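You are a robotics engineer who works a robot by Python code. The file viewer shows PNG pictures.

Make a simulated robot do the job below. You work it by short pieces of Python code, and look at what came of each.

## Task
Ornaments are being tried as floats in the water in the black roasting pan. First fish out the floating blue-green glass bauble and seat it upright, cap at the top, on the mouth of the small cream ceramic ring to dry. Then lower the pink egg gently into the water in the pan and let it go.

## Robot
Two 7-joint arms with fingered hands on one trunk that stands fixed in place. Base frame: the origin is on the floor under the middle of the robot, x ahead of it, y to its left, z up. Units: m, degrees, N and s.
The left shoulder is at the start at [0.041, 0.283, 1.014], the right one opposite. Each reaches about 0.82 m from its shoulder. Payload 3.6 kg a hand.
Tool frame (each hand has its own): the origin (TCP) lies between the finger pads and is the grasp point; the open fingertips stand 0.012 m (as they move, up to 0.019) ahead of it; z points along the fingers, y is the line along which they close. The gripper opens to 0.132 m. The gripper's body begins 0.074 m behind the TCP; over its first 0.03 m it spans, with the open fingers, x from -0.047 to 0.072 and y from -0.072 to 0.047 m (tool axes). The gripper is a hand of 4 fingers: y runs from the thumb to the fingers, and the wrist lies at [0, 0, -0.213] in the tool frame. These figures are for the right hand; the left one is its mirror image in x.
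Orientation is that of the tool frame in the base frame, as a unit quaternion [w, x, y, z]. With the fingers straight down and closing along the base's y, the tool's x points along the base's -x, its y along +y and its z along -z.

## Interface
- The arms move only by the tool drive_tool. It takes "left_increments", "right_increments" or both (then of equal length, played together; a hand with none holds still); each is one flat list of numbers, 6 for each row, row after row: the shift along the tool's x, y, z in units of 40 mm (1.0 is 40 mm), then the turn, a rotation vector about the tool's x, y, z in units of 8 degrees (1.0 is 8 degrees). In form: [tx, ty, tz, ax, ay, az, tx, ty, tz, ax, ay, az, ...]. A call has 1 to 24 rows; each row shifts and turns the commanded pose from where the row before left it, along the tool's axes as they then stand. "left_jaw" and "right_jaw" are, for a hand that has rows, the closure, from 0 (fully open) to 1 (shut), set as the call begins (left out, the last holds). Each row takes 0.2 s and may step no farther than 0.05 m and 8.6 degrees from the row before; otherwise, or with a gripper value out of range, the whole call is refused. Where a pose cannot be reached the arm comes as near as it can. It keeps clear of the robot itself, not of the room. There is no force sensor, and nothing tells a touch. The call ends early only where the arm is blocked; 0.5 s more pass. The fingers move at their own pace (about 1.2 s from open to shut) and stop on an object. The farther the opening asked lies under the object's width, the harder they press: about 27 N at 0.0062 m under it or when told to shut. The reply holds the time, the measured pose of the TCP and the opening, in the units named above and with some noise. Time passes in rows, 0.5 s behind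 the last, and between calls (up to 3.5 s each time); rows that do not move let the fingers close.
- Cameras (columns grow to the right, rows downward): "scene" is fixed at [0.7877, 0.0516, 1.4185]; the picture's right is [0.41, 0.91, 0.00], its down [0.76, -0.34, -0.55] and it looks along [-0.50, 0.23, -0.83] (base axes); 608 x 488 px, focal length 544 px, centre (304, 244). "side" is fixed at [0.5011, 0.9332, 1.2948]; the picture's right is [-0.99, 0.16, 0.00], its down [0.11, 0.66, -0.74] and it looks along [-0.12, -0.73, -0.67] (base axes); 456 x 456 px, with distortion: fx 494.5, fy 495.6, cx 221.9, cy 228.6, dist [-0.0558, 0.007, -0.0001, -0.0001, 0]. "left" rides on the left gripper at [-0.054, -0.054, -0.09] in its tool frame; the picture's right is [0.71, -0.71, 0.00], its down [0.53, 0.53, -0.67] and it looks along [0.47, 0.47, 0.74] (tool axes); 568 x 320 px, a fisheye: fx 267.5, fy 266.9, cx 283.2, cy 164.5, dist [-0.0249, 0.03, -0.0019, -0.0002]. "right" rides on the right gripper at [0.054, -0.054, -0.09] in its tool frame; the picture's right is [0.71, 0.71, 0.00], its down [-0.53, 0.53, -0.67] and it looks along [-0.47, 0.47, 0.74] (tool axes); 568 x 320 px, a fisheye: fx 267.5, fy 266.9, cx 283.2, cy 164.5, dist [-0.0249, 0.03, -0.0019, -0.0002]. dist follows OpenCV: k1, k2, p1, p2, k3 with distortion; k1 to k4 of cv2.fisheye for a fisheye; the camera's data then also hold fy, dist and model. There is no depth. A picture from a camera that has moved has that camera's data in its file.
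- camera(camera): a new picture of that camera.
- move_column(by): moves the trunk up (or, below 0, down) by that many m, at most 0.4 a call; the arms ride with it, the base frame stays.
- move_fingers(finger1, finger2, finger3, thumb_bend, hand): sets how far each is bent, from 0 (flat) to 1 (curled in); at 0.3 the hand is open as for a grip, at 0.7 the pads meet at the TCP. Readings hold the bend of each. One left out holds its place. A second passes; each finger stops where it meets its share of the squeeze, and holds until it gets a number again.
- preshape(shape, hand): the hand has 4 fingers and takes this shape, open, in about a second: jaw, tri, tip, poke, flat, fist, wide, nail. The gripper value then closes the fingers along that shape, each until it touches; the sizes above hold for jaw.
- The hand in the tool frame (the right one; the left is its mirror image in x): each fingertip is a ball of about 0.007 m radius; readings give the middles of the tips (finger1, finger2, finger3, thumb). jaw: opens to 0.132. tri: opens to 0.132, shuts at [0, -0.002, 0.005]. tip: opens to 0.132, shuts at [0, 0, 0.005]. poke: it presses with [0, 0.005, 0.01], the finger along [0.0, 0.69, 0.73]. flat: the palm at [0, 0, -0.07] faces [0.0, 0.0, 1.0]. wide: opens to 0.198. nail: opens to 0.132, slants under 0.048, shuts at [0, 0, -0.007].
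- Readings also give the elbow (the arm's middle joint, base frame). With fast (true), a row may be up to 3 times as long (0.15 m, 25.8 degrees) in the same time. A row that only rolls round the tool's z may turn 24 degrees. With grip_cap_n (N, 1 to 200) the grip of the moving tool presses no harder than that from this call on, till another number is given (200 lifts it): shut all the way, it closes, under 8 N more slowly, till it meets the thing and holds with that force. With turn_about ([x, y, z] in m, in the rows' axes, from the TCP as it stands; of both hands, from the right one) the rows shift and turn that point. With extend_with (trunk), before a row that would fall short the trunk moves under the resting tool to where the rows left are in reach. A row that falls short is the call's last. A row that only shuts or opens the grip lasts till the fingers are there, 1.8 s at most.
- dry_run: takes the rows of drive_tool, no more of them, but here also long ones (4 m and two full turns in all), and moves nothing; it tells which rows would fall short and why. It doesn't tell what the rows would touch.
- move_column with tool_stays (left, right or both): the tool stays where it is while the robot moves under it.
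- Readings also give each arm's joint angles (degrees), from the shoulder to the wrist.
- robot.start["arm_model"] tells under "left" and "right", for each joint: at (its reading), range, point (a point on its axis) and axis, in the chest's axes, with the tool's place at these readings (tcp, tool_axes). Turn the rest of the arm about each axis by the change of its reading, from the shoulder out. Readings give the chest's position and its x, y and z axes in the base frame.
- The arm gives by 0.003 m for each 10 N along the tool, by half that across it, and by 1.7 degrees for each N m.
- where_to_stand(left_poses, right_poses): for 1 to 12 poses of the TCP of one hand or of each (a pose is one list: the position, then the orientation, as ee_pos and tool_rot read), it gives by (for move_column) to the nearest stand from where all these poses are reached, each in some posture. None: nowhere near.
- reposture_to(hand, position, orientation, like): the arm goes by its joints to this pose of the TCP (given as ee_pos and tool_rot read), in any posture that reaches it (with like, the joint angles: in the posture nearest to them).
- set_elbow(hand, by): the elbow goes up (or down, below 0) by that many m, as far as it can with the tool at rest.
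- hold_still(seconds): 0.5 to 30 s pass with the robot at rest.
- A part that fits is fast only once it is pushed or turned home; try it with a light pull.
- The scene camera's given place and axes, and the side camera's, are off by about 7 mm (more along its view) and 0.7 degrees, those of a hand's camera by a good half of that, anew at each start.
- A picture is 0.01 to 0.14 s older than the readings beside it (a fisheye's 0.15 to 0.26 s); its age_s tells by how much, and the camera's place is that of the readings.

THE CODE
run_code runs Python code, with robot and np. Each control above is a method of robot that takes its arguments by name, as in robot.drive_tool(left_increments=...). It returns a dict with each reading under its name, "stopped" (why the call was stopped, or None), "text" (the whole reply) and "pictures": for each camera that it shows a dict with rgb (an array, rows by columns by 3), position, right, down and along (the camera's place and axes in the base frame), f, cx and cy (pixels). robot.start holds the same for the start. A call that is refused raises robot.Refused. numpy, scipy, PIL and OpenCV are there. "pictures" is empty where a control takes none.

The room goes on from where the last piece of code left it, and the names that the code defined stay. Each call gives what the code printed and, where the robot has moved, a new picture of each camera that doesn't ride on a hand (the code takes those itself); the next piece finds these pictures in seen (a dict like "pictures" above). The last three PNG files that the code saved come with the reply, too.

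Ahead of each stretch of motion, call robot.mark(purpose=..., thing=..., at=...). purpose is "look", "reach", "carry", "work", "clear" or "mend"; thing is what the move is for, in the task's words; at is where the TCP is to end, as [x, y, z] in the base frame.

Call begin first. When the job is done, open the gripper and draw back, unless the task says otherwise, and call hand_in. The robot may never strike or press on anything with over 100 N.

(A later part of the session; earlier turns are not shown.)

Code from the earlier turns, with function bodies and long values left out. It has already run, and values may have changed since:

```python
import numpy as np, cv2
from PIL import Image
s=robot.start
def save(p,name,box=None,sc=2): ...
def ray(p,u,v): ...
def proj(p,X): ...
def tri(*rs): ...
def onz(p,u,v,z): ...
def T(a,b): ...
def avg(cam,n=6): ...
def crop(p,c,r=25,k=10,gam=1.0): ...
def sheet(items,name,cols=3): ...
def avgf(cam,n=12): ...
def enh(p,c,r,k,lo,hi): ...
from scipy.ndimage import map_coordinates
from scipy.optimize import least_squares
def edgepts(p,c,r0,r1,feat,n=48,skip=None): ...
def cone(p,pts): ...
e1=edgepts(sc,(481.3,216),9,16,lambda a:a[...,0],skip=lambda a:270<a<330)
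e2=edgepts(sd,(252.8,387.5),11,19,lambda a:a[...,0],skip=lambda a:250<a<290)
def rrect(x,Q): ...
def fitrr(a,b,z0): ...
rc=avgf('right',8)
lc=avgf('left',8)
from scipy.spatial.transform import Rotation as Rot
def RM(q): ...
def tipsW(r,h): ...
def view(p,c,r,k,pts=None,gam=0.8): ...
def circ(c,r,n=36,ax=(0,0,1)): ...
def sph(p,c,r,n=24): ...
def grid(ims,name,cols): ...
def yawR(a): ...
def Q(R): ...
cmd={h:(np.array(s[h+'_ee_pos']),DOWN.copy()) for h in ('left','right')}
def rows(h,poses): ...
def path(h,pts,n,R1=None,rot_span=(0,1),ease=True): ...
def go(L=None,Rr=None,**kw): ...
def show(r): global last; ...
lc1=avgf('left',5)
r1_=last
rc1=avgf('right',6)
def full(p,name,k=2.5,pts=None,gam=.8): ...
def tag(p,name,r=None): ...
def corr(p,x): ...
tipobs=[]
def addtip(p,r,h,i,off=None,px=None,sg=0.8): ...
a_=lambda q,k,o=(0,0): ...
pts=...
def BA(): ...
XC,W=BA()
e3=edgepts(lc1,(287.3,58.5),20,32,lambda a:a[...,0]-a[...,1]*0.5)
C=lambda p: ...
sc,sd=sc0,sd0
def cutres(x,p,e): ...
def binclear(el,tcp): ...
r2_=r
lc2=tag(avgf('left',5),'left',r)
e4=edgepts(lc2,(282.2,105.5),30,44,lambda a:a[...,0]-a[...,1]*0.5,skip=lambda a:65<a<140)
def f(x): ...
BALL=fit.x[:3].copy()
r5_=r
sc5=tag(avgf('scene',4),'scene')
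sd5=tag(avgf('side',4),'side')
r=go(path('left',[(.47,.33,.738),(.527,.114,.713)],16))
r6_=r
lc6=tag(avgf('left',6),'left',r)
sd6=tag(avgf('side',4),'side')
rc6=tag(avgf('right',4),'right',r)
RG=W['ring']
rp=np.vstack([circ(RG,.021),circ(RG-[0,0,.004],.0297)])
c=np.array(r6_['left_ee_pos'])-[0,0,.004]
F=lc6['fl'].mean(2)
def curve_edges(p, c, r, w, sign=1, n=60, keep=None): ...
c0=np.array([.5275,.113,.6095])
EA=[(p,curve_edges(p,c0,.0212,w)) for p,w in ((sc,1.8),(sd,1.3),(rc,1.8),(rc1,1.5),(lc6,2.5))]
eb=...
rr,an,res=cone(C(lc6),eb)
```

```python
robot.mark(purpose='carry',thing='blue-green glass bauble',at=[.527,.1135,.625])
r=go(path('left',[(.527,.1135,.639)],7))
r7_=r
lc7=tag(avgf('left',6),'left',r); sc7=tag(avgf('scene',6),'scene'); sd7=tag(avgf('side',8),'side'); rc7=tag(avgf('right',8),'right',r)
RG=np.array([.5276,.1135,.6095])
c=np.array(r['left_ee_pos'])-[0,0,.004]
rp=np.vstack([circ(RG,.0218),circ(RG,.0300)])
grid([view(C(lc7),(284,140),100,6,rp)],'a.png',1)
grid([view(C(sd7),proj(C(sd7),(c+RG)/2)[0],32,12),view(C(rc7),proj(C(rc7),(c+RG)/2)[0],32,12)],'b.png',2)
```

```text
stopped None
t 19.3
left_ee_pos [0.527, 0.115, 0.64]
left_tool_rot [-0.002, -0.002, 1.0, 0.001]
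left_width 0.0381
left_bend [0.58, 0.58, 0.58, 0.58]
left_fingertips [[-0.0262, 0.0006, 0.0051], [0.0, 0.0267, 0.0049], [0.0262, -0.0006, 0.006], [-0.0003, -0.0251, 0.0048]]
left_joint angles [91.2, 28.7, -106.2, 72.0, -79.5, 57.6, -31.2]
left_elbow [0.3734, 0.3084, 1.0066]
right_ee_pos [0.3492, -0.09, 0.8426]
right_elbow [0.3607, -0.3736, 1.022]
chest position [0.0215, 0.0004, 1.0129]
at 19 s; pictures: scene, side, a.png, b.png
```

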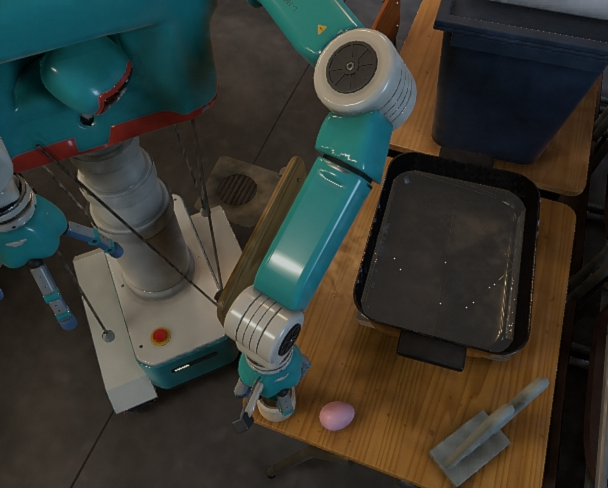

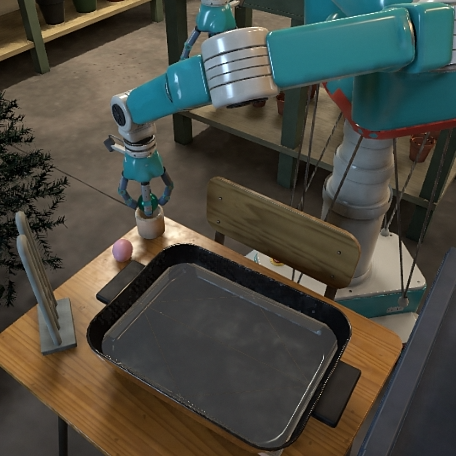

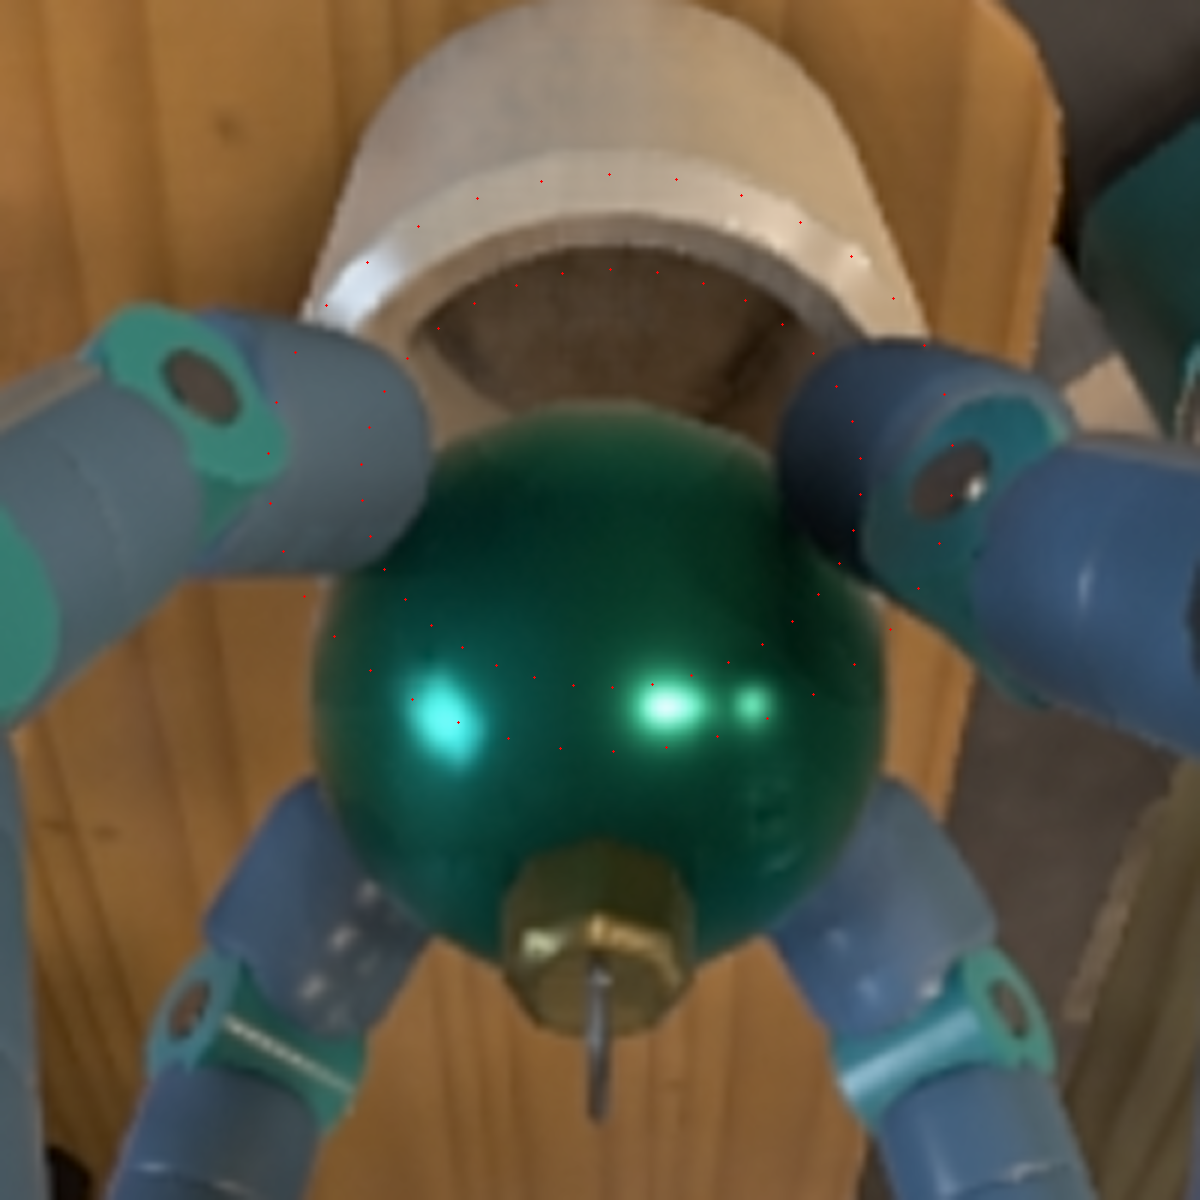

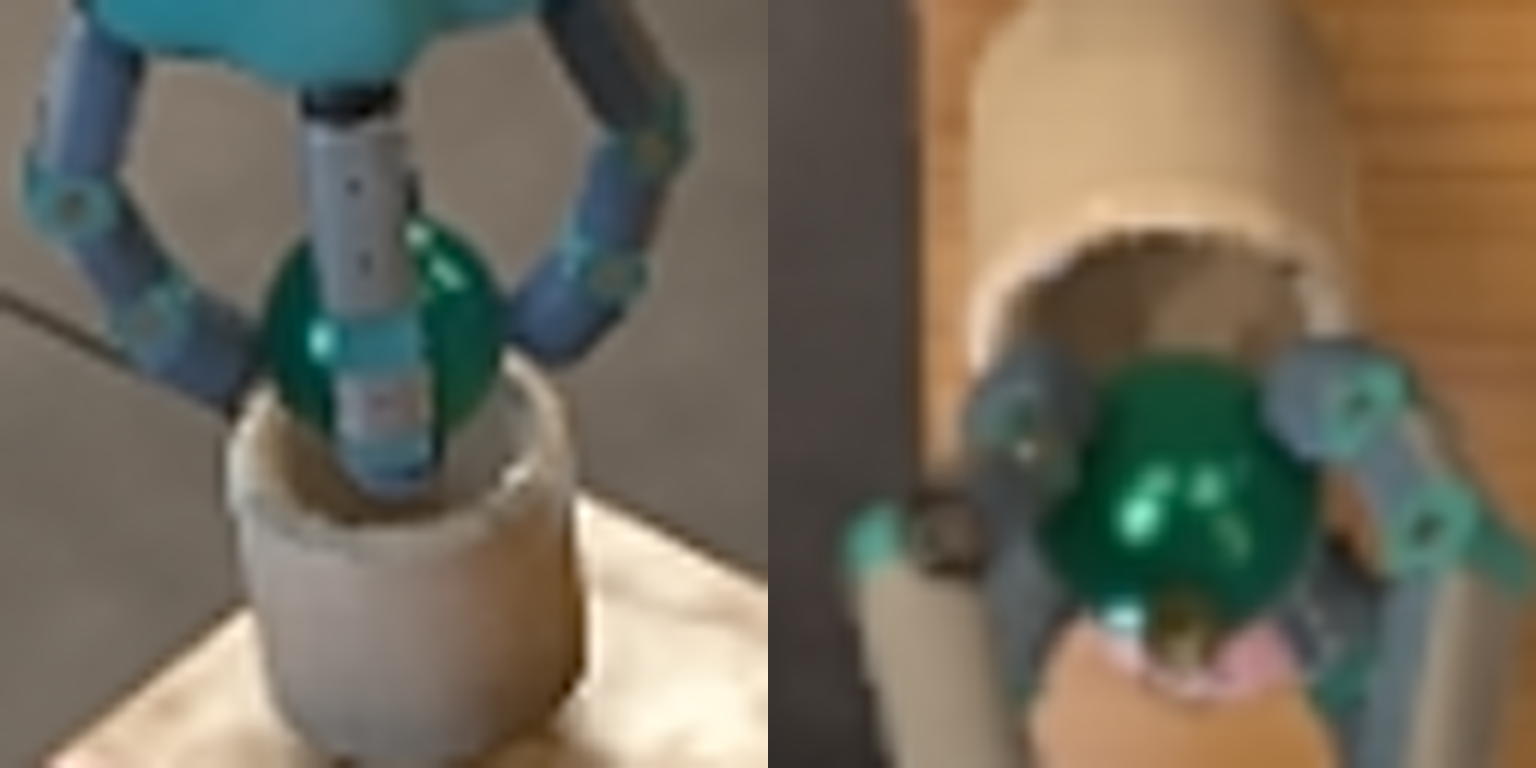

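```python
def rays(p,E):
    fx=p['f']; fy=p.get('fy',fx); K=np.array([[fx,0,p['cx']],[0,fy,p['cy']],[0,0,1.]]); pt=np.array(E,float).reshape(-1,1,2); m=p.get('model')
    if m=='fisheye': xy=cv2.fisheye.undistortPoints(pt,K,np.array(p['dist'],float))[:,0]
    elif m=='radial': xy=cv2.undistortPoints(pt,K,np.array(p['dist'],float))[:,0]
    else: xy=(pt[:,0]-[p['cx'],p['cy']])/fx
    D=np.c_[xy,np.ones(len(xy))]@np.array([p['right'],p['down'],p['along']]); return np.array(p['position']),D/np.linalg.norm(D,axis=1)[:,None]
def greenedge(p,c,R=.0213,w=2.,n=60,keep=None):
    a=p['fl']; F=-(a[...,1]-a[...,0])/(a[...,1]+a[...,0]+10)*100
    q=C(p);P0=proj(q,sph(q,c,R,n));pc=proj(q,c)[0];out=[]
    for u in P0:
        d=(u-pc)/np.linalg.norm(u-pc); ang=np.degrees(np.arctan2(d[1],d[0]))%360
        if keep and not keep(ang): continue
        t=np.linspace(-w,w,int(20*w)+1); v=map_coordinates(a[...,0],[u[1]+t*d[1],u[0]+t*d[0]],order=3); g=np.gradient(v); i=np.argmax(g)
        if 0<i<len(t)-1 and g[i]>.5: out.append(u+t[i]*d)
    return np.array(out)
def bc(r): return np.array(r['left_ee_pos'])+RM(r['left_tool_rot'])@[0,0,.004]
EB=[(lc6,r6_,eb),(lc7,r7_,eb),
 (sd6,r6_,greenedge(sd6,bc(r6_),keep=lambda a:15<a<60 or 115<a<150 or 195<a<225 or 295<a<335)),
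 (sd7,r7_,greenedge(sd7,bc(r7_),keep=lambda a:15<a<55 or 125<a<160 or 195<a<225 or 295<a<335)),
 (sd5,r5_,greenedge(sd5,bc(r5_),keep=lambda a:100<a<150 or 180<a<245)),
 (sc5,r5_,greenedge(sc5,bc(r5_),keep=lambda a:75<a<130 or 215<a<260)),
 (rc6,r6_,greenedge(rc6,bc(r6_),w=3,keep=lambda a:245<a<295 or 120<a<160 or 15<a<60)),
 (rc7,r7_,greenedge(rc7,bc(r7_),w=3,keep=lambda a:245<a<295 or 125<a<165 or 15<a<55))]
print([len(e[2]) for e in EB])
EA2=EA+[(lc7,curve_edges(lc7,np.array([.528,.113,.607]),.0218,3.5,n=120,keep=lambda a:a[1]<93)),(sd6,curve_edges(sd6,c0,.0212,1.3))]
print([len(e[1]) for e in EA2])
poseid={id(lc):0,id(lc1):1,id(lc2):2,id(lc6):3,id(lc7):4,id(rc):5,id(rc1):6,id(rc6):6,id(rc7):6}
rid={id(s):0,id(r1_):1,id(r2_):2,id(r6_):3,id(r7_):4,id(r5_):7}
prd={0:(s,'left'),1:(r1_,'left'),2:(r2_,'left'),3:(r6_,'left'),4:(r7_,'left'),5:(s,'right'),6:(r1_,'right'),7:(r5_,'left')}
names=[n for n in pts if n not in('ring','ball')]
def unpack(x): return x[:27],x[27:27+48].reshape(8,6),x[75:79],x[79:83],x[83:87],x[87:].reshape(-1,3)
def mv(X,k,pe):
    r,h=prd[k]; o=np.array(r[h+'_ee_pos']); return o+pe[k,:3]+Rot.from_rotvec(pe[k,3:]).apply(X-o)
def cam(p,xc,pe):
    q=corr(p,xc); k=poseid.get(id(p))
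    if k is not None:
        q['position']=mv(q['position'],k,pe); Rr=Rot.from_rotvec(pe[k,3:])
        for a in('right','down','along'): q[a]=Rr.apply(q[a])
    return q
def fun(x):
    xc,pe,rg,bh,bf,PX=unpack(x);o=[]; cache={}
    def cm(p):
        if id(p) not in cache: cache[id(p)]=cam(p,xc,pe)
        return cache[id(p)]
    for p,r,h,i,px,sg in tipobs:
        t=np.array(r[h+'_fingertips'][i],float); k=24 if r[h+'_width']>.11 else 25
        t=t+np.r_[t[:2]/np.linalg.norm(t[:2])*xc[k],xc[26]]; kk=rid[id(r)]+(5 if h=='right' else 0)
        o.append((proj(cm(p),mv(np.array(r[h+'_ee_pos'])+RM(r[h+'_tool_rot'])@t,kk,pe))[0]-px)/(sg*1.2))
    for j,n in enumerate(names):
        for p,q in pts[n]: o.append((proj(cm(p),PX[j])[0]-q)/(1.2 if n[0]=='h' else .7))
    for p,e in EA2:
        O,D=rays(cm(p),e); t=(rg[2]-O[2])/D[:,2]; X=O+D*t[:,None]
        o.append((np.linalg.norm(X[:,:2]-rg[:2],axis=1)-rg[3])/t*p['f']/(.9 if p['name']=='left' else 1.5))
    for p,r,e in EB:
        c=mv(np.array(r['left_ee_pos'])+RM(r['left_tool_rot'])@bh[:3],rid[id(r)],pe); O,D=rays(cm(p),e)
        o.append((np.linalg.norm(np.cross(c-O,D),axis=1)-bh[3])/np.linalg.norm(c-O)*p['f']/.9)
    for p,e in ((sc,e1),(sd,e2),(lc1,e3),(lc2,e4)):
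        O,D=rays(cm(p),e); t=np.minimum(D@(bf[:3]-O),(bf[3]-O[2])/D[:,2])
        o.append((np.linalg.norm(O+D*t[:,None]-bf[:3],axis=1)-bh[3])/t*p['f']/1.0)
    sg=np.r_[[.004,.004,.007,.008,.008,.008]*2,[.003,.003,.004,.005,.005,.005]*2,.003,.003,.0015]
    o+= [xc/sg,(pe/np.array([.0007]*3+[.002]*3)).ravel(),bh[:2]/.0007]
    return np.concatenate(o)
x0=np.r_[XC,np.zeros(48),RG,.0218,0,0,.004,.0213,BALL,.63,np.array([W[n] for n in names]).ravel()]
ft=least_squares(fun,x0,x_scale=.002,loss='soft_l1',max_nfev=30)
xc,pe,rg,bh,bf,PX=unpack(ft.x); Cv=np.linalg.inv(ft.jac.T@ft.jac)
print(ft.cost,xc[:24].reshape(4,6),xc[24:],'\n',pe,'\nring',rg,np.sqrt(np.diag(Cv))[75:79],'ball in hand',bh,np.sqrt(np.diag(Cv))[79:83],'float',bf,dict(zip(names,PX)))
cb=mv(np.array(r7_['left_ee_pos'])+RM(r7_['left_tool_rot'])@bh[:3],4,pe); print('ball now',cb,'ring-ball',rg[:3]-cb)
```

```text
[36, 36, 26, 24, 19, 14, 22, 20]
[60, 59, 58, 57, 60, 30, 57]
Traceback (most recent call last):
  File "code19", line 66, in <module>
    xc,pe,rg,bh,bf,PX=unpack(ft.x); Cv=np.linalg.inv(ft.jac.T@ft.jac)
                                       ~~~~~~~~~~~~~^^^^^^^^^^^^^^^^^
numpy.linalg.LinAlgError: Singular matrix
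at 19 s; pictures: none, as the robot has not moved
```

```python
ft=least_squares(fun,ft.x,x_scale=.002,max_nfev=15,loss='soft_l1')
xc,pe,rg,bh,bf,PX=unpack(ft.x); Cv=np.linalg.pinv(ft.jac.T@ft.jac)
print(ft.cost,ft.status,xc[:24].reshape(4,6),xc[24:],'\n',pe,'\nring',rg,np.sqrt(np.diag(Cv))[75:79],'ball in hand',bh,np.sqrt(np.diag(Cv))[79:83],'float',bf,dict(zip(names,PX)))
cb=mv(np.array(r7_['left_ee_pos'])+RM(r7_['left_tool_rot'])@bh[:3],4,pe); print('ball now',cb,'ring-ball',rg[:3]-cb)
def both(p): return np.vstack([circ(rg[:3],rg[3]),sph(p,cb,bh[3])])
q1,q2,q3=cam(lc7,xc,pe),cam(sd7,xc,pe),cam(rc7,xc,pe)
grid([view(q1,(284,130),96,4,both(q1)),view(q2,proj(q2,cb)[0],32,12,both(q2)),view(q3,proj(q3,cb)[0],32,12,both(q3))],'a.png',2)
```

```text
code20:4: RuntimeWarning: invalid value encountered in sqrt
  print(ft.cost,ft.status,xc[:24].reshape(4,6),xc[24:],'\n',pe,'\nring',rg,np.sqrt(np.diag(Cv))[75:79],'ball in hand',bh,np.sqrt(np.diag(Cv))[79:83],'float',bf,dict(zip(names,PX)))
14472.943083571208 0 [[ 0.1364  0.0399 -0.1507  0.0678  0.2412 -0.0245]
 [-0.4307 -0.0124 -0.2193  0.1481 -0.3638  0.1006]
 [-0.026  -0.0206 -0.262  -0.1048 -0.1262  0.0253]
 [-0.0066  0.0192 -0.302  -0.1465 -0.0094 -0.0075]] [0.0221 0.031  0.183 ] 
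 [[-0.0926 -0.0645  0.0424  0.0823  0.0247  0.5927]
 [ 0.052  -0.0006  0.0128  0.2267  0.3594  0.5859]
 [ 0.1391  0.0445  0.3903  0.1118  0.1462  0.7035]
 [ 0.1932 -0.0182  0.1143 -0.1202  0.1238  0.0012]
 [ 0.1841  0.0018  0.1428  0.3749  0.4103  0.6021]
 [-0.0015 -0.0859  0.0884 -0.0168  0.0037 -0.0006]
 [-0.0019 -0.0527  0.0576 -0.0944  0.1952  0.0002]
 [-0.0066  0.0486  0.0001 -0.0014  0.0002  0.0002]] 
ring [0.3477 0.1279 0.0074 0.2855] [0.1595 0.1612 0.3644 0.1976] ball in hand [0.0873 0.0215 0.2664 0.0945] [0.0867 0.0771 0.1652 0.0432] float [ 0.118   0.534   0.0301 -0.0836] {'screwU': array([-0.1293,  0.0977,  0.0362]), 'screwL': array([-0.1304,  0.1032,  0.0279]), 'screwR': array([ 0.0565, -0.1666,  0.023 ]), 'cap': array([-0.1017,  0.2463,  0.0119]), 'egg': array([ 0.3334,  0.0082, -0.0642]), 'drain': array([-0.1191, -0.1009,  0.074 ]), 'h1': array([0.6142, 0.1962, 0.5534]), 'h2': array([ 0.1742,  0.0512, -0.0778])}
ball now [0.5091 0.1372 0.5884] ring-ball [-0.1614 -0.0093 -0.581 ]
at 19 s; pictures: a.png
```

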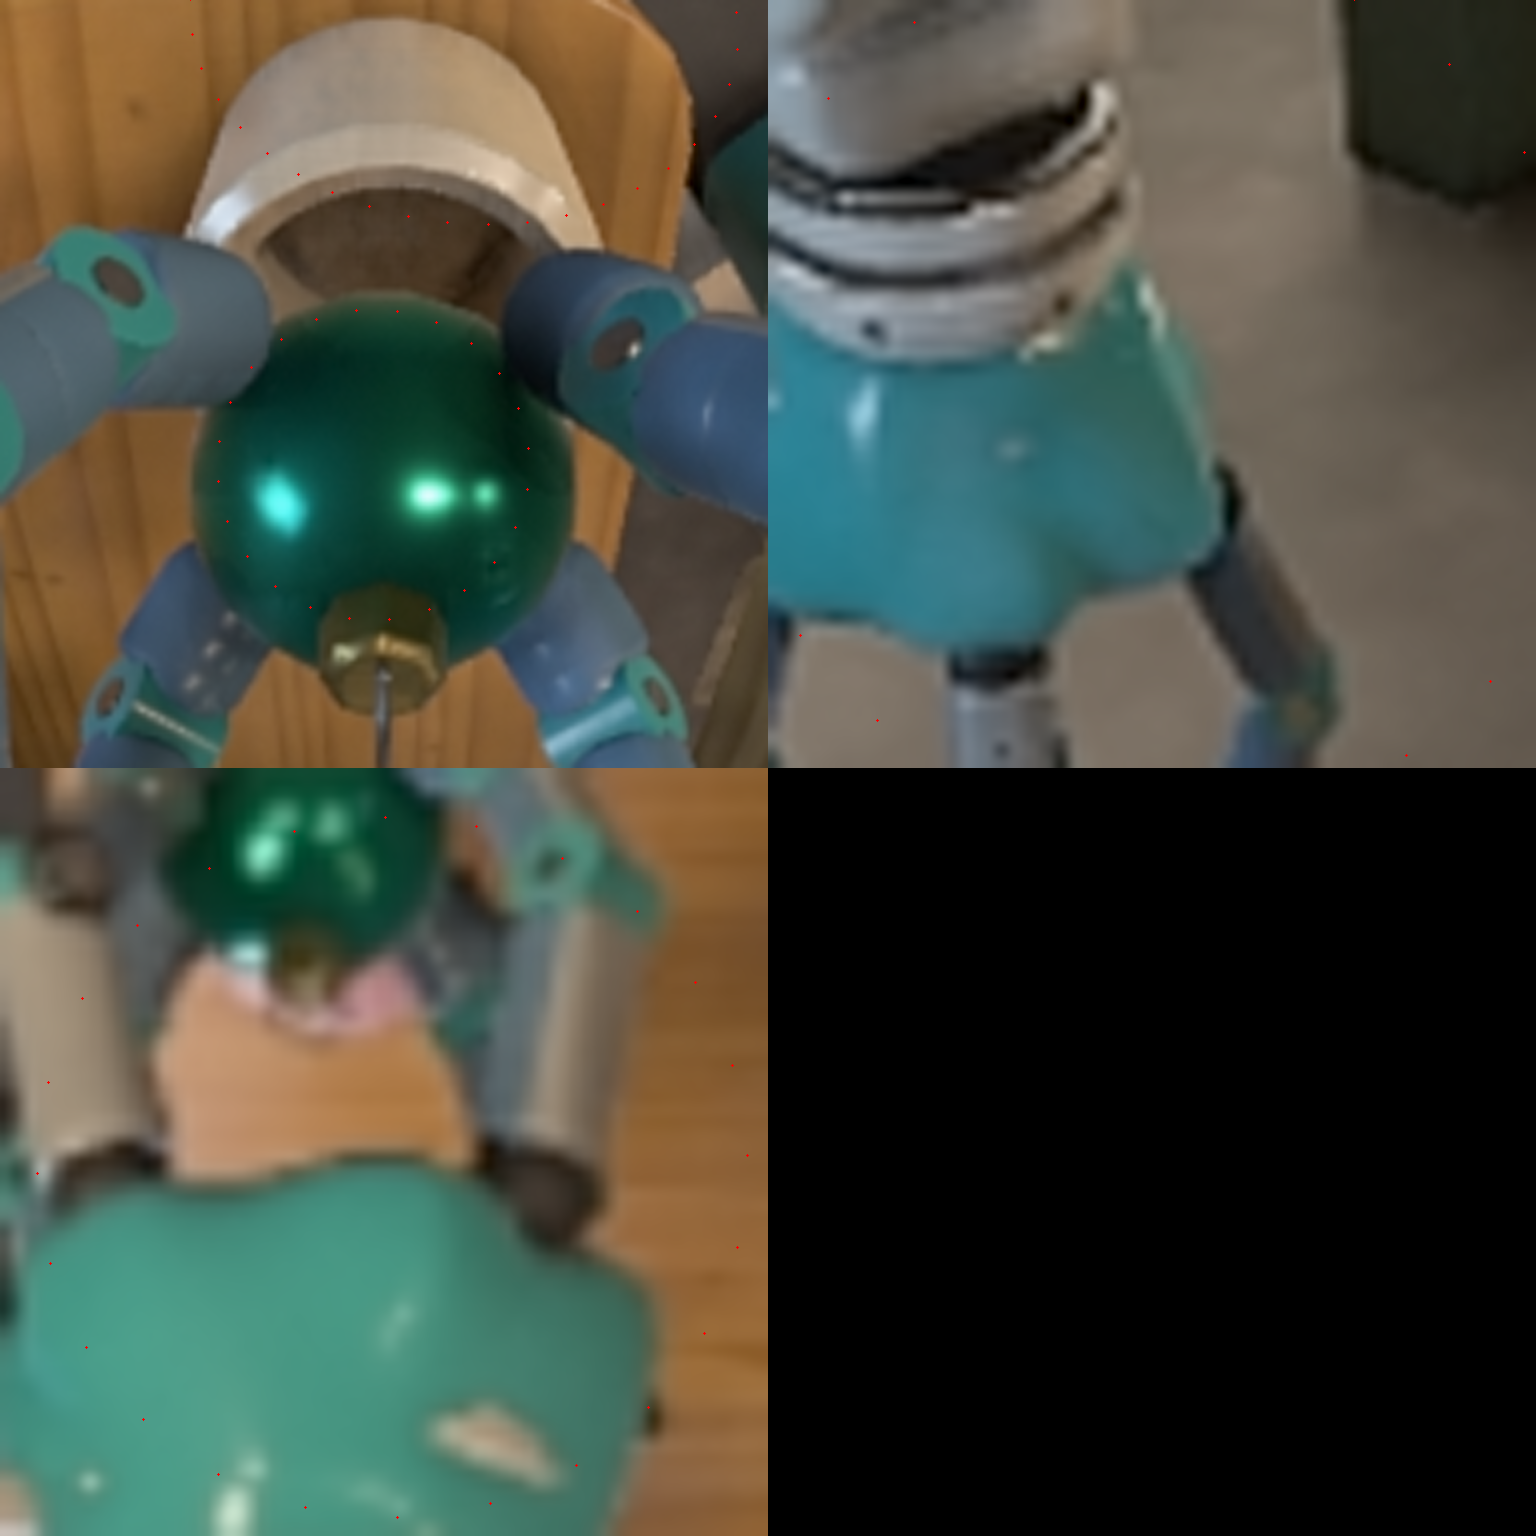

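```python
x0=np.r_[XC[:27],np.zeros(48),RG,.0218,0,0,.004,.0213,BALL,.63,np.array([W[n] for n in names]).ravel()]
ft=least_squares(fun,x0,x_scale=.002,max_nfev=25,loss='soft_l1')
xc,pe,rg,bh,bf,PX=unpack(ft.x); Cv=np.linalg.pinv(ft.jac.T@ft.jac)
print(ft.cost,ft.status,xc[:24].reshape(4,6),xc[24:],'\n',pe,'\nring',rg,np.sqrt(np.diag(Cv))[75:79],'ball in hand',bh,np.sqrt(np.diag(Cv))[79:83],'float',bf,dict(zip(names,PX)))
cb=mv(np.array(r7_['left_ee_pos'])+RM(r7_['left_tool_rot'])@bh[:3],4,pe); print('ball now',cb,'ring-ball',rg[:3]-cb)
q1,q2,q3=cam(lc7,xc,pe),cam(sd7,xc,pe),cam(rc7,xc,pe)
grid([view(q1,(284,130),96,4,both(q1)),view(q2,proj(q2,cb)[0],32,12,both(q2)),view(q3,proj(q3,cb)[0],32,12,both(q3))],'a.png',2)
```

```text
70.41542961475851 2 [[-0.0009 -0.0016  0.0044  0.0063  0.0037 -0.0087]
 [ 0.0016 -0.0003  0.0063  0.0019  0.0002 -0.004 ]
 [-0.0003 -0.0027  0.0036 -0.0014 -0.0036 -0.0013]
 [-0.003   0.0001 -0.0069 -0.0042 -0.0005  0.0019]] [ 0.0019  0.0003 -0.0003] 
 [[ 0.0001  0.0001  0.0002 -0.0003  0.0014  0.0003]
 [ 0.001   0.0003 -0.0002  0.0004 -0.0018 -0.0001]
 [-0.      0.0004 -0.0001  0.0001  0.      0.    ]
 [ 0.     -0.0003 -0.0001 -0.0002  0.0005 -0.    ]
 [-0.0005  0.0004  0.0026 -0.      0.0001  0.    ]
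 [ 0.0003 -0.0005 -0.0001 -0.0004 -0.     -0.0004]
 [ 0.0002 -0.0001 -0.0004 -0.0002  0.0002 -0.    ]
 [-0.0013 -0.0003  0.     -0.      0.     -0.    ]] 
ring [0.5272 0.1133 0.61   0.0217] [0.0007 0.0006 0.0017 0.0001] ball in hand [-0.0012  0.0002  0.004   0.0212] [0.0005 0.0004 0.0015 0.0001] float [0.3966 0.5653 0.6341 0.6291] {'screwU': array([0.1775, 0.3087, 0.6252]), 'screwL': array([0.1829, 0.314 , 0.5653]), 'screwR': array([0.3742, 0.1117, 0.6268]), 'cap': array([0.3967, 0.5653, 0.6618]), 'egg': array([0.5895, 0.1875, 0.578 ]), 'drain': array([-0.3278,  0.3026,  0.0281]), 'h1': array([0.5615, 0.2955, 0.6537]), 'h2': array([0.6241, 0.3704, 0.6564])}
ball now [0.5277 0.1156 0.6386] ring-ball [-0.0004 -0.0023 -0.0286]
at 19 s; pictures: a.png
```

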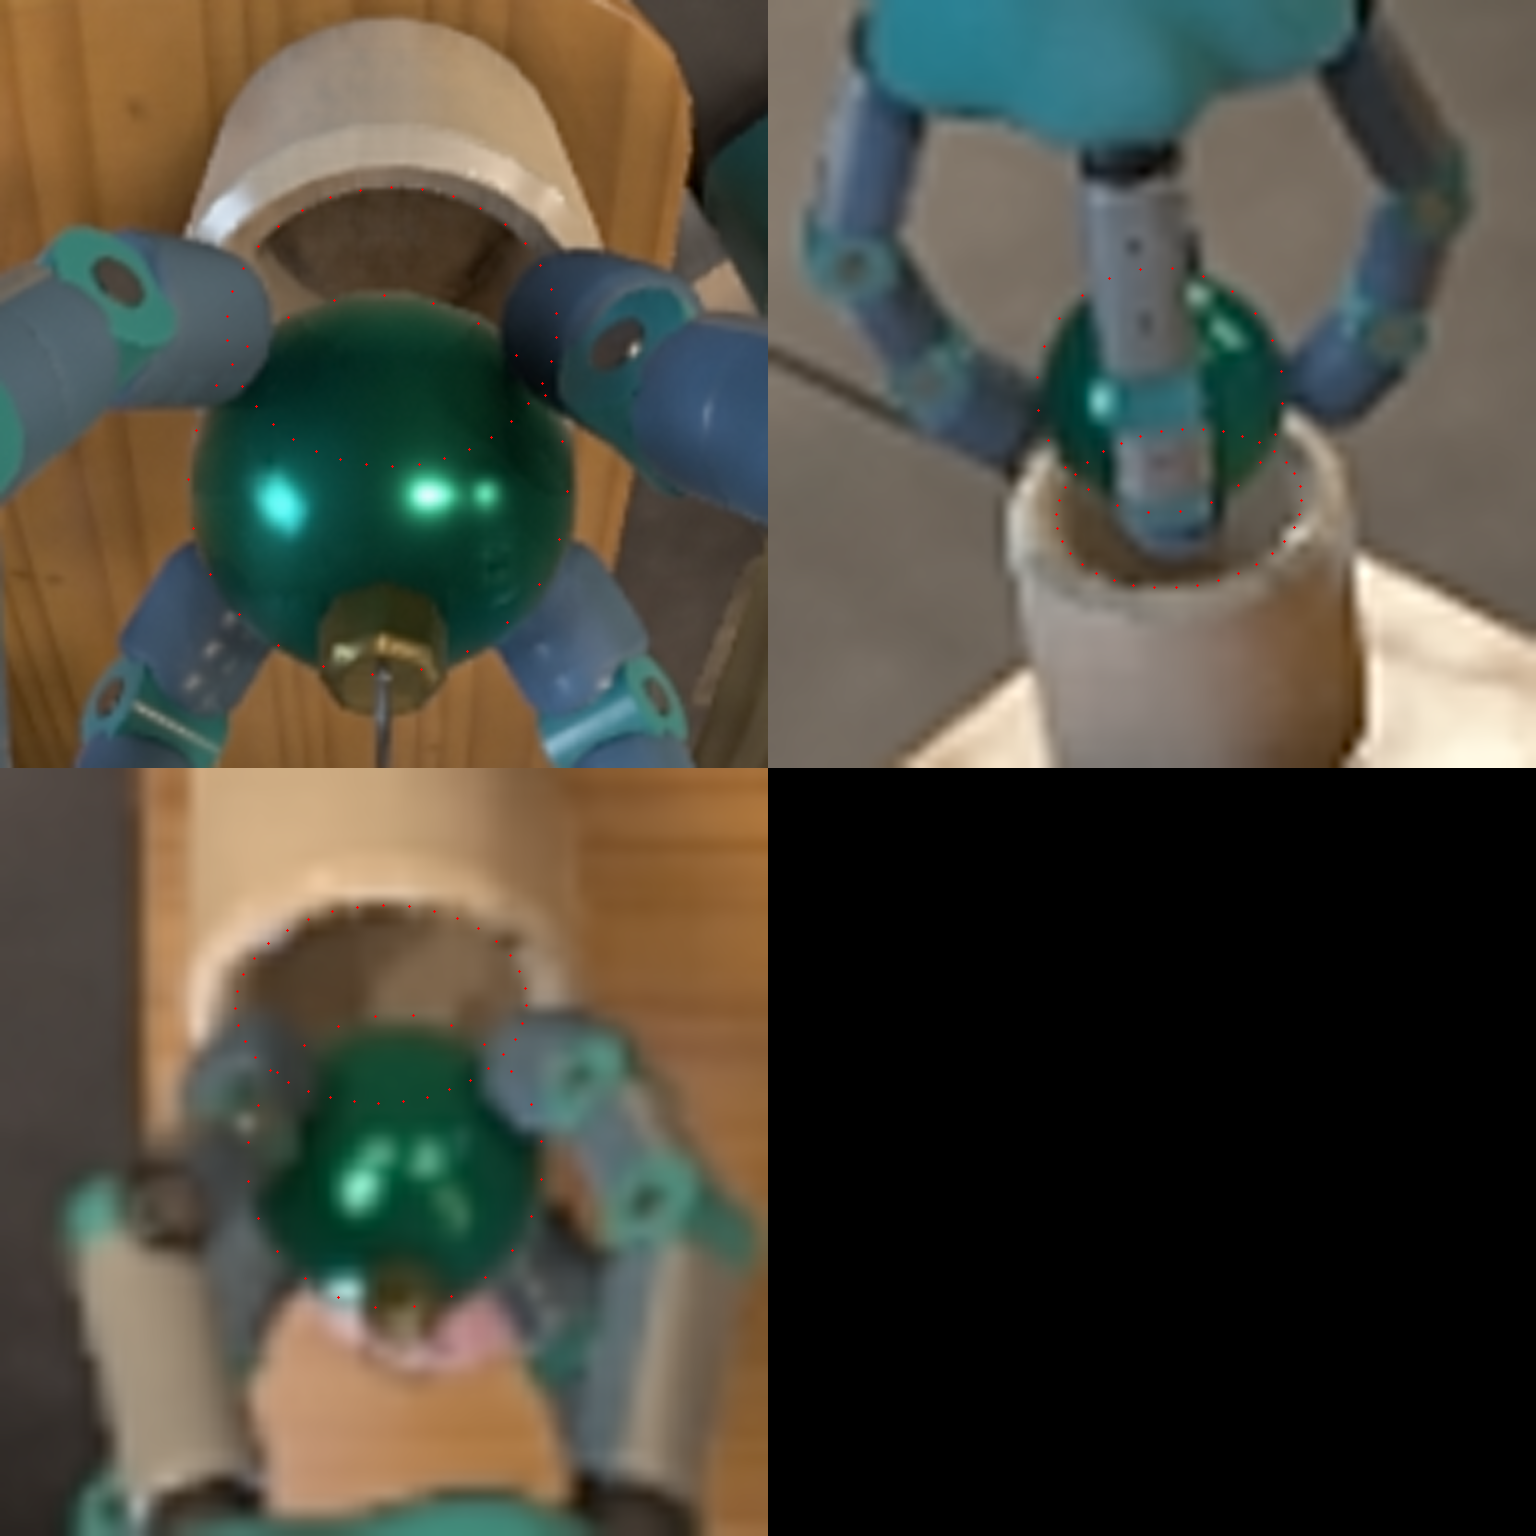

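```python
q6=cam(lc6,xc,pe);q7=cam(lc7,xc,pe)
def prof(obs,z0):
    def f(x): return [np.linalg.norm(onz(q,u,v,x[0])[:2]-rg[:2])-x[1] for q,u,v in obs]
    t=least_squares(f,[z0,.025]);return t.x,np.round(t.fun,4)
print('ridge',prof([(q6,283,38.1),(q6,248.8,68),(q6,317.1,68),(q7,285.5,40+211/6-.5)],.613))
print('outer top',prof([(q6,283,31.2),(q6,243.4,67),(q6,322.3,67),(q7,285.5,40+148/6-.5)],.61))
print('bore',prof([(q6,283,42),(q6,254.3,68.5),(q6,311.9,68.5),(q6,283,93.6),(q7,285.5,40+245/6-.5)],.61))
for nm,u,v,rr_ in (('outer bottom',283,18.4,.030),('inner bottom',283,73.7,.0217)):
    print(nm,least_squares(lambda x:[np.linalg.norm(onz(q6,u,v,x[0])[:2]-rg[:2])-rr_],[.56]).x)
Image.fromarray(enh(lc7,(285,95),40,14,40,120)).save('a.png')
```

```text
ridge (array([0.6123, 0.0255]), array([-0.0003,  0.0001, -0.    ,  0.0002]))
outer top (array([0.6094, 0.0299]), array([-0.0001,  0.0001, -0.0001,  0.0001]))
bore (array([0.6098, 0.0216]), array([-0.0001,  0.0001,  0.0002, -0.0001, -0.    ]))
outer bottom [0.5588]
inner bottom [0.5673]
at 19 s; pictures: a.png
```

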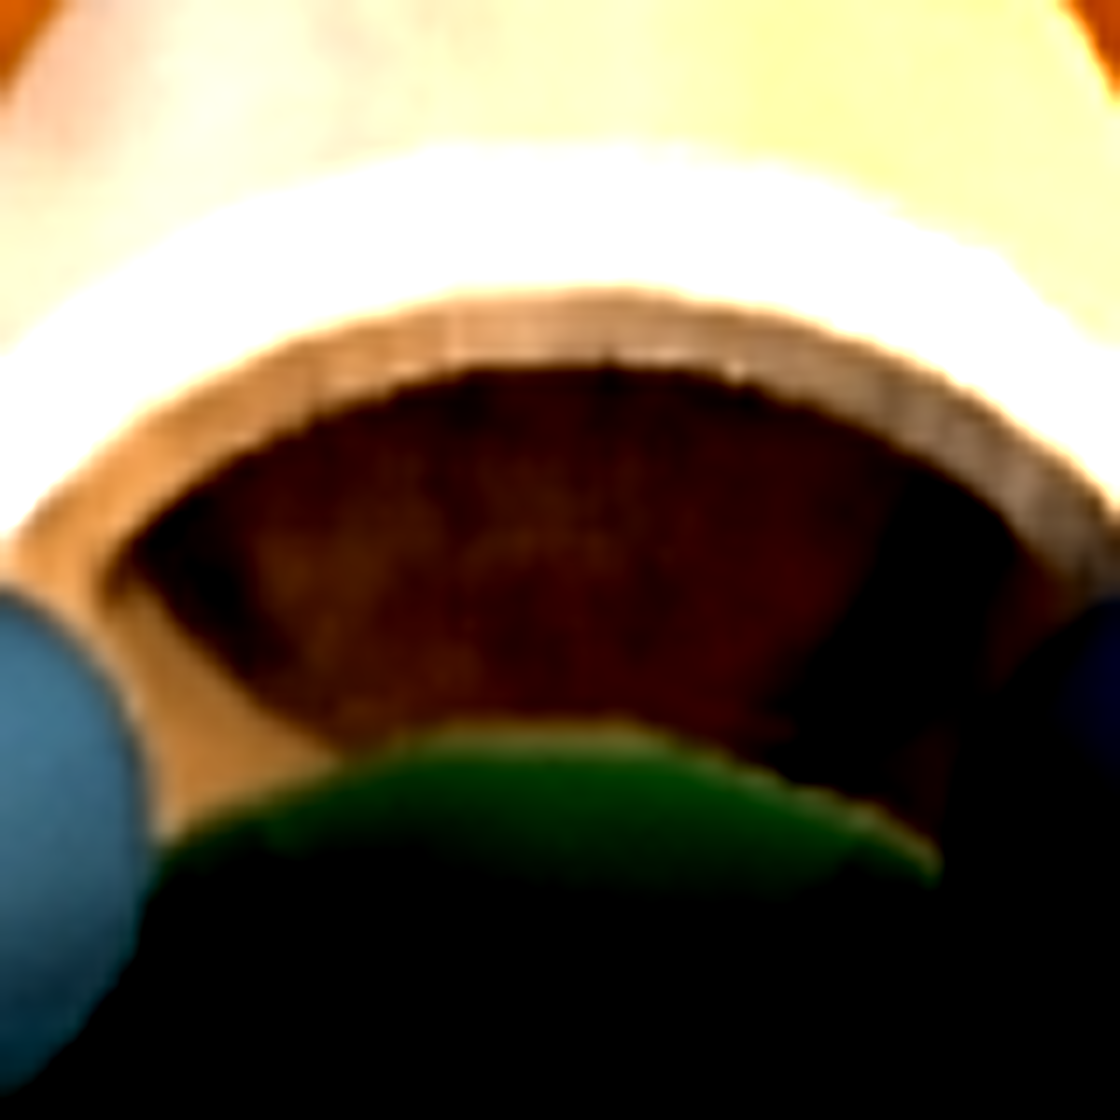

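```python
XC=xc.copy()
robot.mark(purpose='carry',thing='blue-green glass bauble',at=[.5266,.1127,.625])
p0=cmd['left'][0]
r=go(path('left',[p0+[-.0004,-.0021,-.008],p0+[-.0004,-.0023,-.0165]],5))
r8_=r
lc8=tag(avgf('left',6),'left',r); sc8=tag(avgf('scene',6),'scene'); sd8=tag(avgf('side',8),'side'); rc8=tag(avgf('right',8),'right',r)
cb8=np.array(r['left_ee_pos'])+RM(r['left_tool_rot'])@bh[:3]; print(cb8)
rp=np.vstack([circ(rg[:3],rg[3]),circ([*rg[:2],.6123],.0255),circ([*rg[:2],.6094],.0299)])
q1,q2,q3=C(lc8),C(sd8),cam(rc7,xc,pe); q3['fl']=rc8['fl']
grid([view(q1,(284,130),96,4,np.vstack([rp,sph(q1,cb8,bh[3])])),view(q2,proj(q2,cb8)[0],32,12,sph(q2,cb8,bh[3])),view(q3,proj(q3,cb8)[0],32,12,sph(q3,cb8,bh[3])),view(C(sc8),proj(C(sc8),cb8)[0],32,12)],'a.png',2)
```

```text
stopped None
t 20.6
left_ee_pos [0.5254, 0.1135, 0.6246]
left_tool_rot [-0.001, -0.002, 1.0, 0.001]
left_width 0.0381
left_bend [0.58, 0.58, 0.58, 0.58]
left_fingertips [[-0.0262, 0.0006, 0.0051], [0.0, 0.0267, 0.0049], [0.027, 0.0004, 0.0049], [-0.0003, -0.0251, 0.0048]]
left_joint angles [89.5, 27.1, -106.5, 69.9, -80.3, 56.6, -31.6]
left_elbow [0.3751, 0.3053, 0.9952]
right_ee_pos [0.3492, -0.0899, 0.8426]
right_elbow [0.3607, -0.3736, 1.022]
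chest position [0.0214, 0.0005, 1.013]
[0.5266 0.1137 0.6206]
at 21 s; pictures: scene, side, a.png
```

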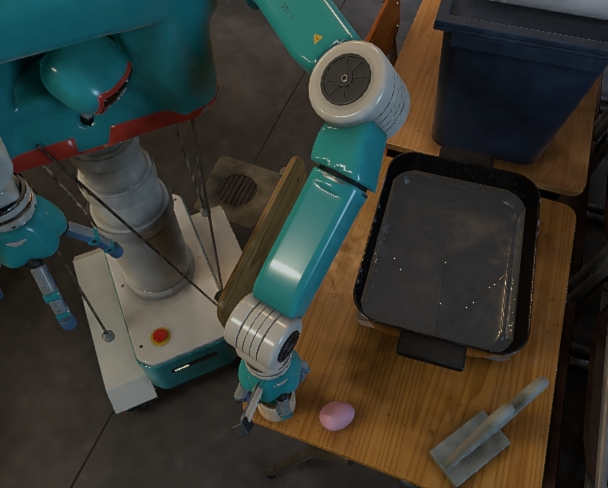

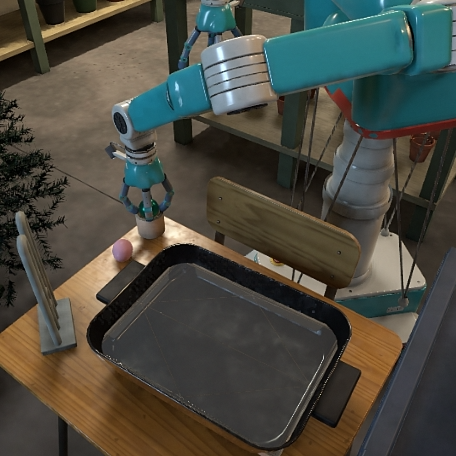

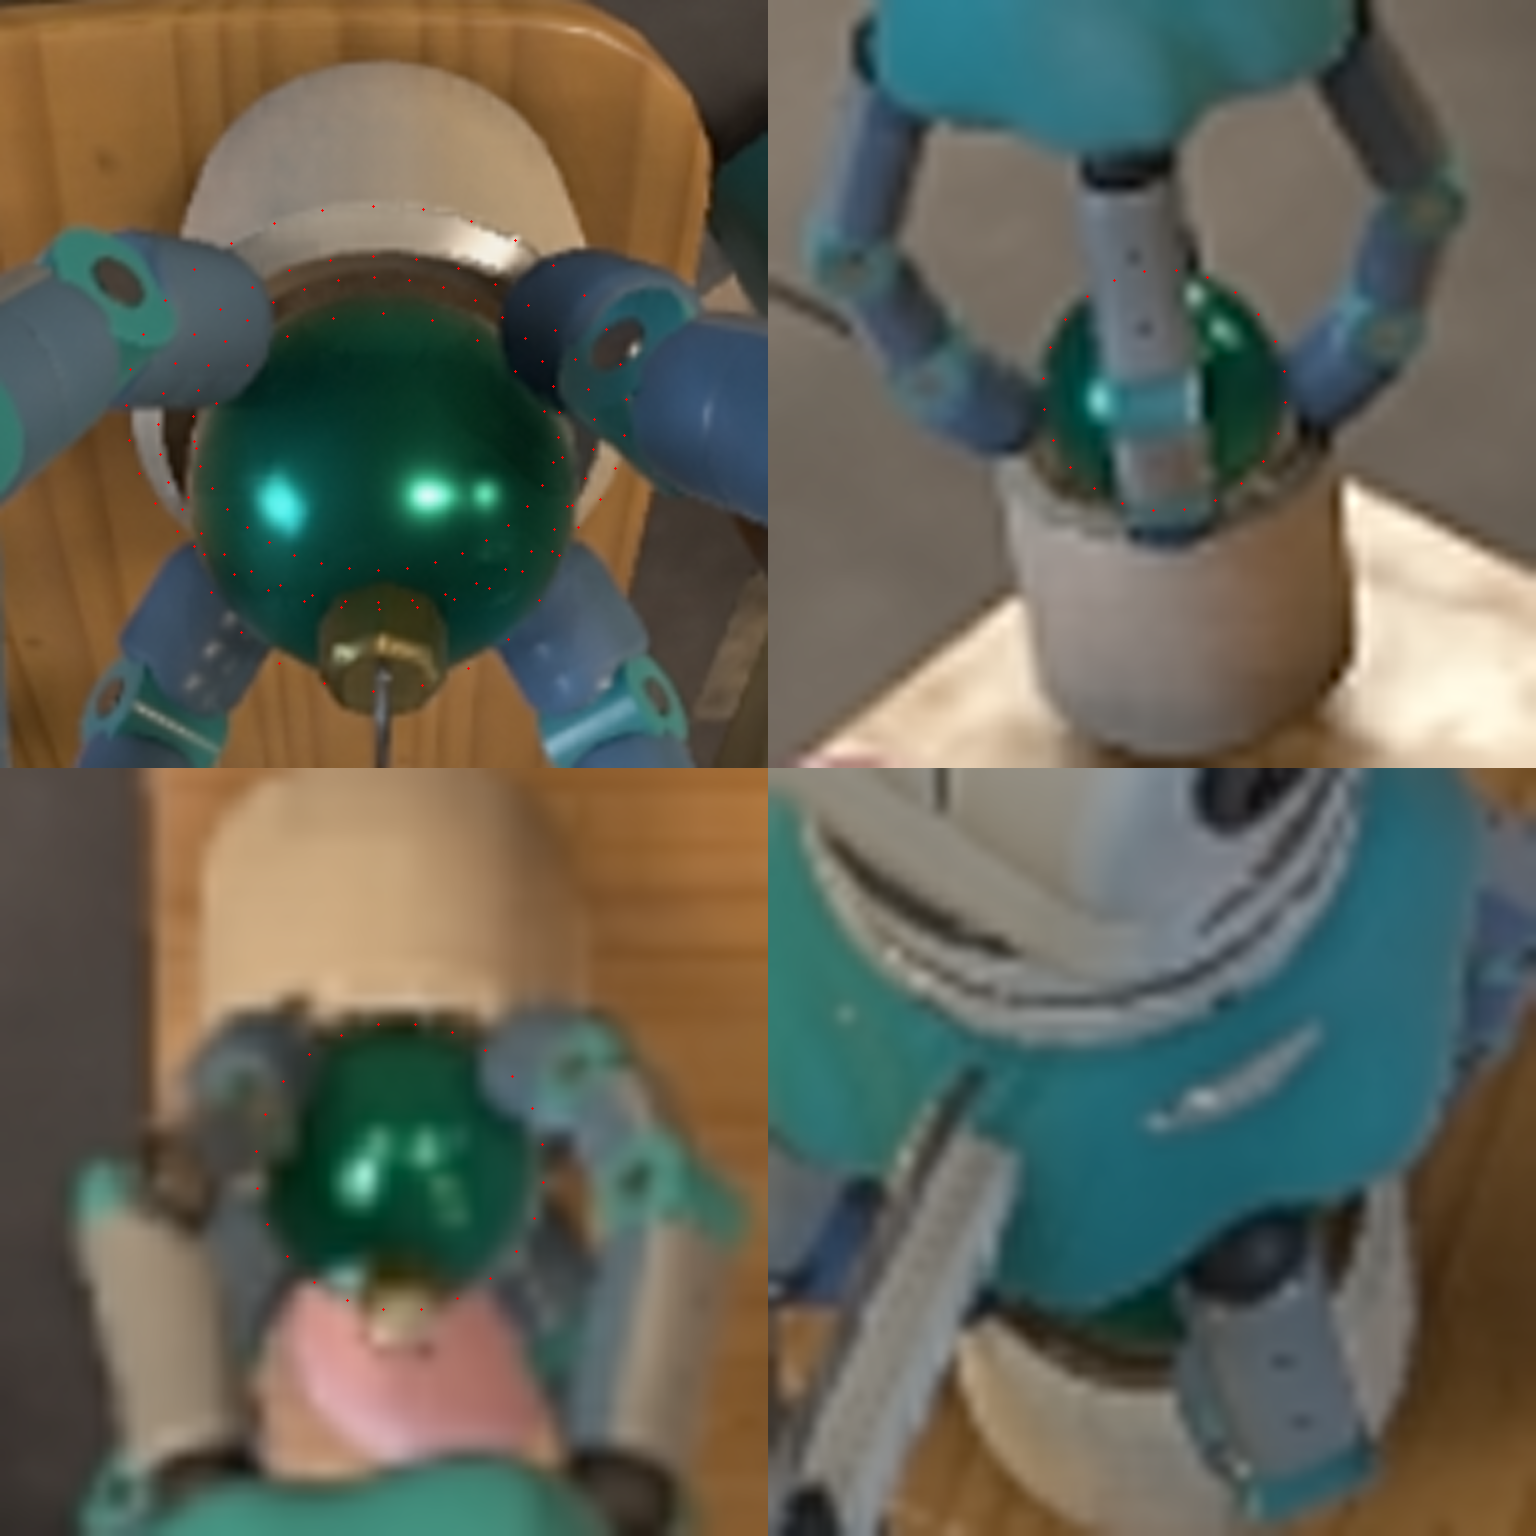

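```python
robot.mark(purpose='clear',thing='blue-green glass bauble',at=[.5254,.1135,.6246])
r=go([cmd['left']],left_jaw=0.40)
r9_=r
lc9=tag(avgf('left',6),'left',r); sc9=tag(avgf('scene',6),'scene'); sd9=tag(avgf('side',8),'side'); rc9=tag(avgf('right',8),'right',r)
q1,q2,q3=C(lc9),C(sd9),cam(rc7,xc,pe); q3['fl']=rc9['fl']
grid([view(q1,(284,130),96,4,rp),view(q2,proj(q2,cb8)[0],32,12),view(q3,proj(q3,cb8)[0],32,12),view(C(sc9),proj(C(sc9),cb8)[0],32,12)],'a.png',2)
```

```text
stopped None
t 22.0
left_ee_pos [0.5272, 0.1128, 0.6238]
left_tool_rot [-0.001, -0.002, 1.0, 0.001]
left_width 0.079
left_bend [0.46, 0.46, 0.46, 0.46]
left_fingertips [[-0.0454, -0.0001, 0.0049], [0.0003, 0.046, 0.0056], [0.0452, 0.0006, 0.005], [0.0, -0.0461, 0.0053]]
left_joint angles [89.5, 27.0, -106.5, 69.6, -80.2, 56.6, -31.8]
left_elbow [0.3762, 0.3048, 0.991]
right_ee_pos [0.3492, -0.09, 0.8426]
right_elbow [0.3607, -0.3736, 1.022]
chest position [0.0214, 0.0005, 1.0129]
at 22 s; pictures: scene, side, a.png
```

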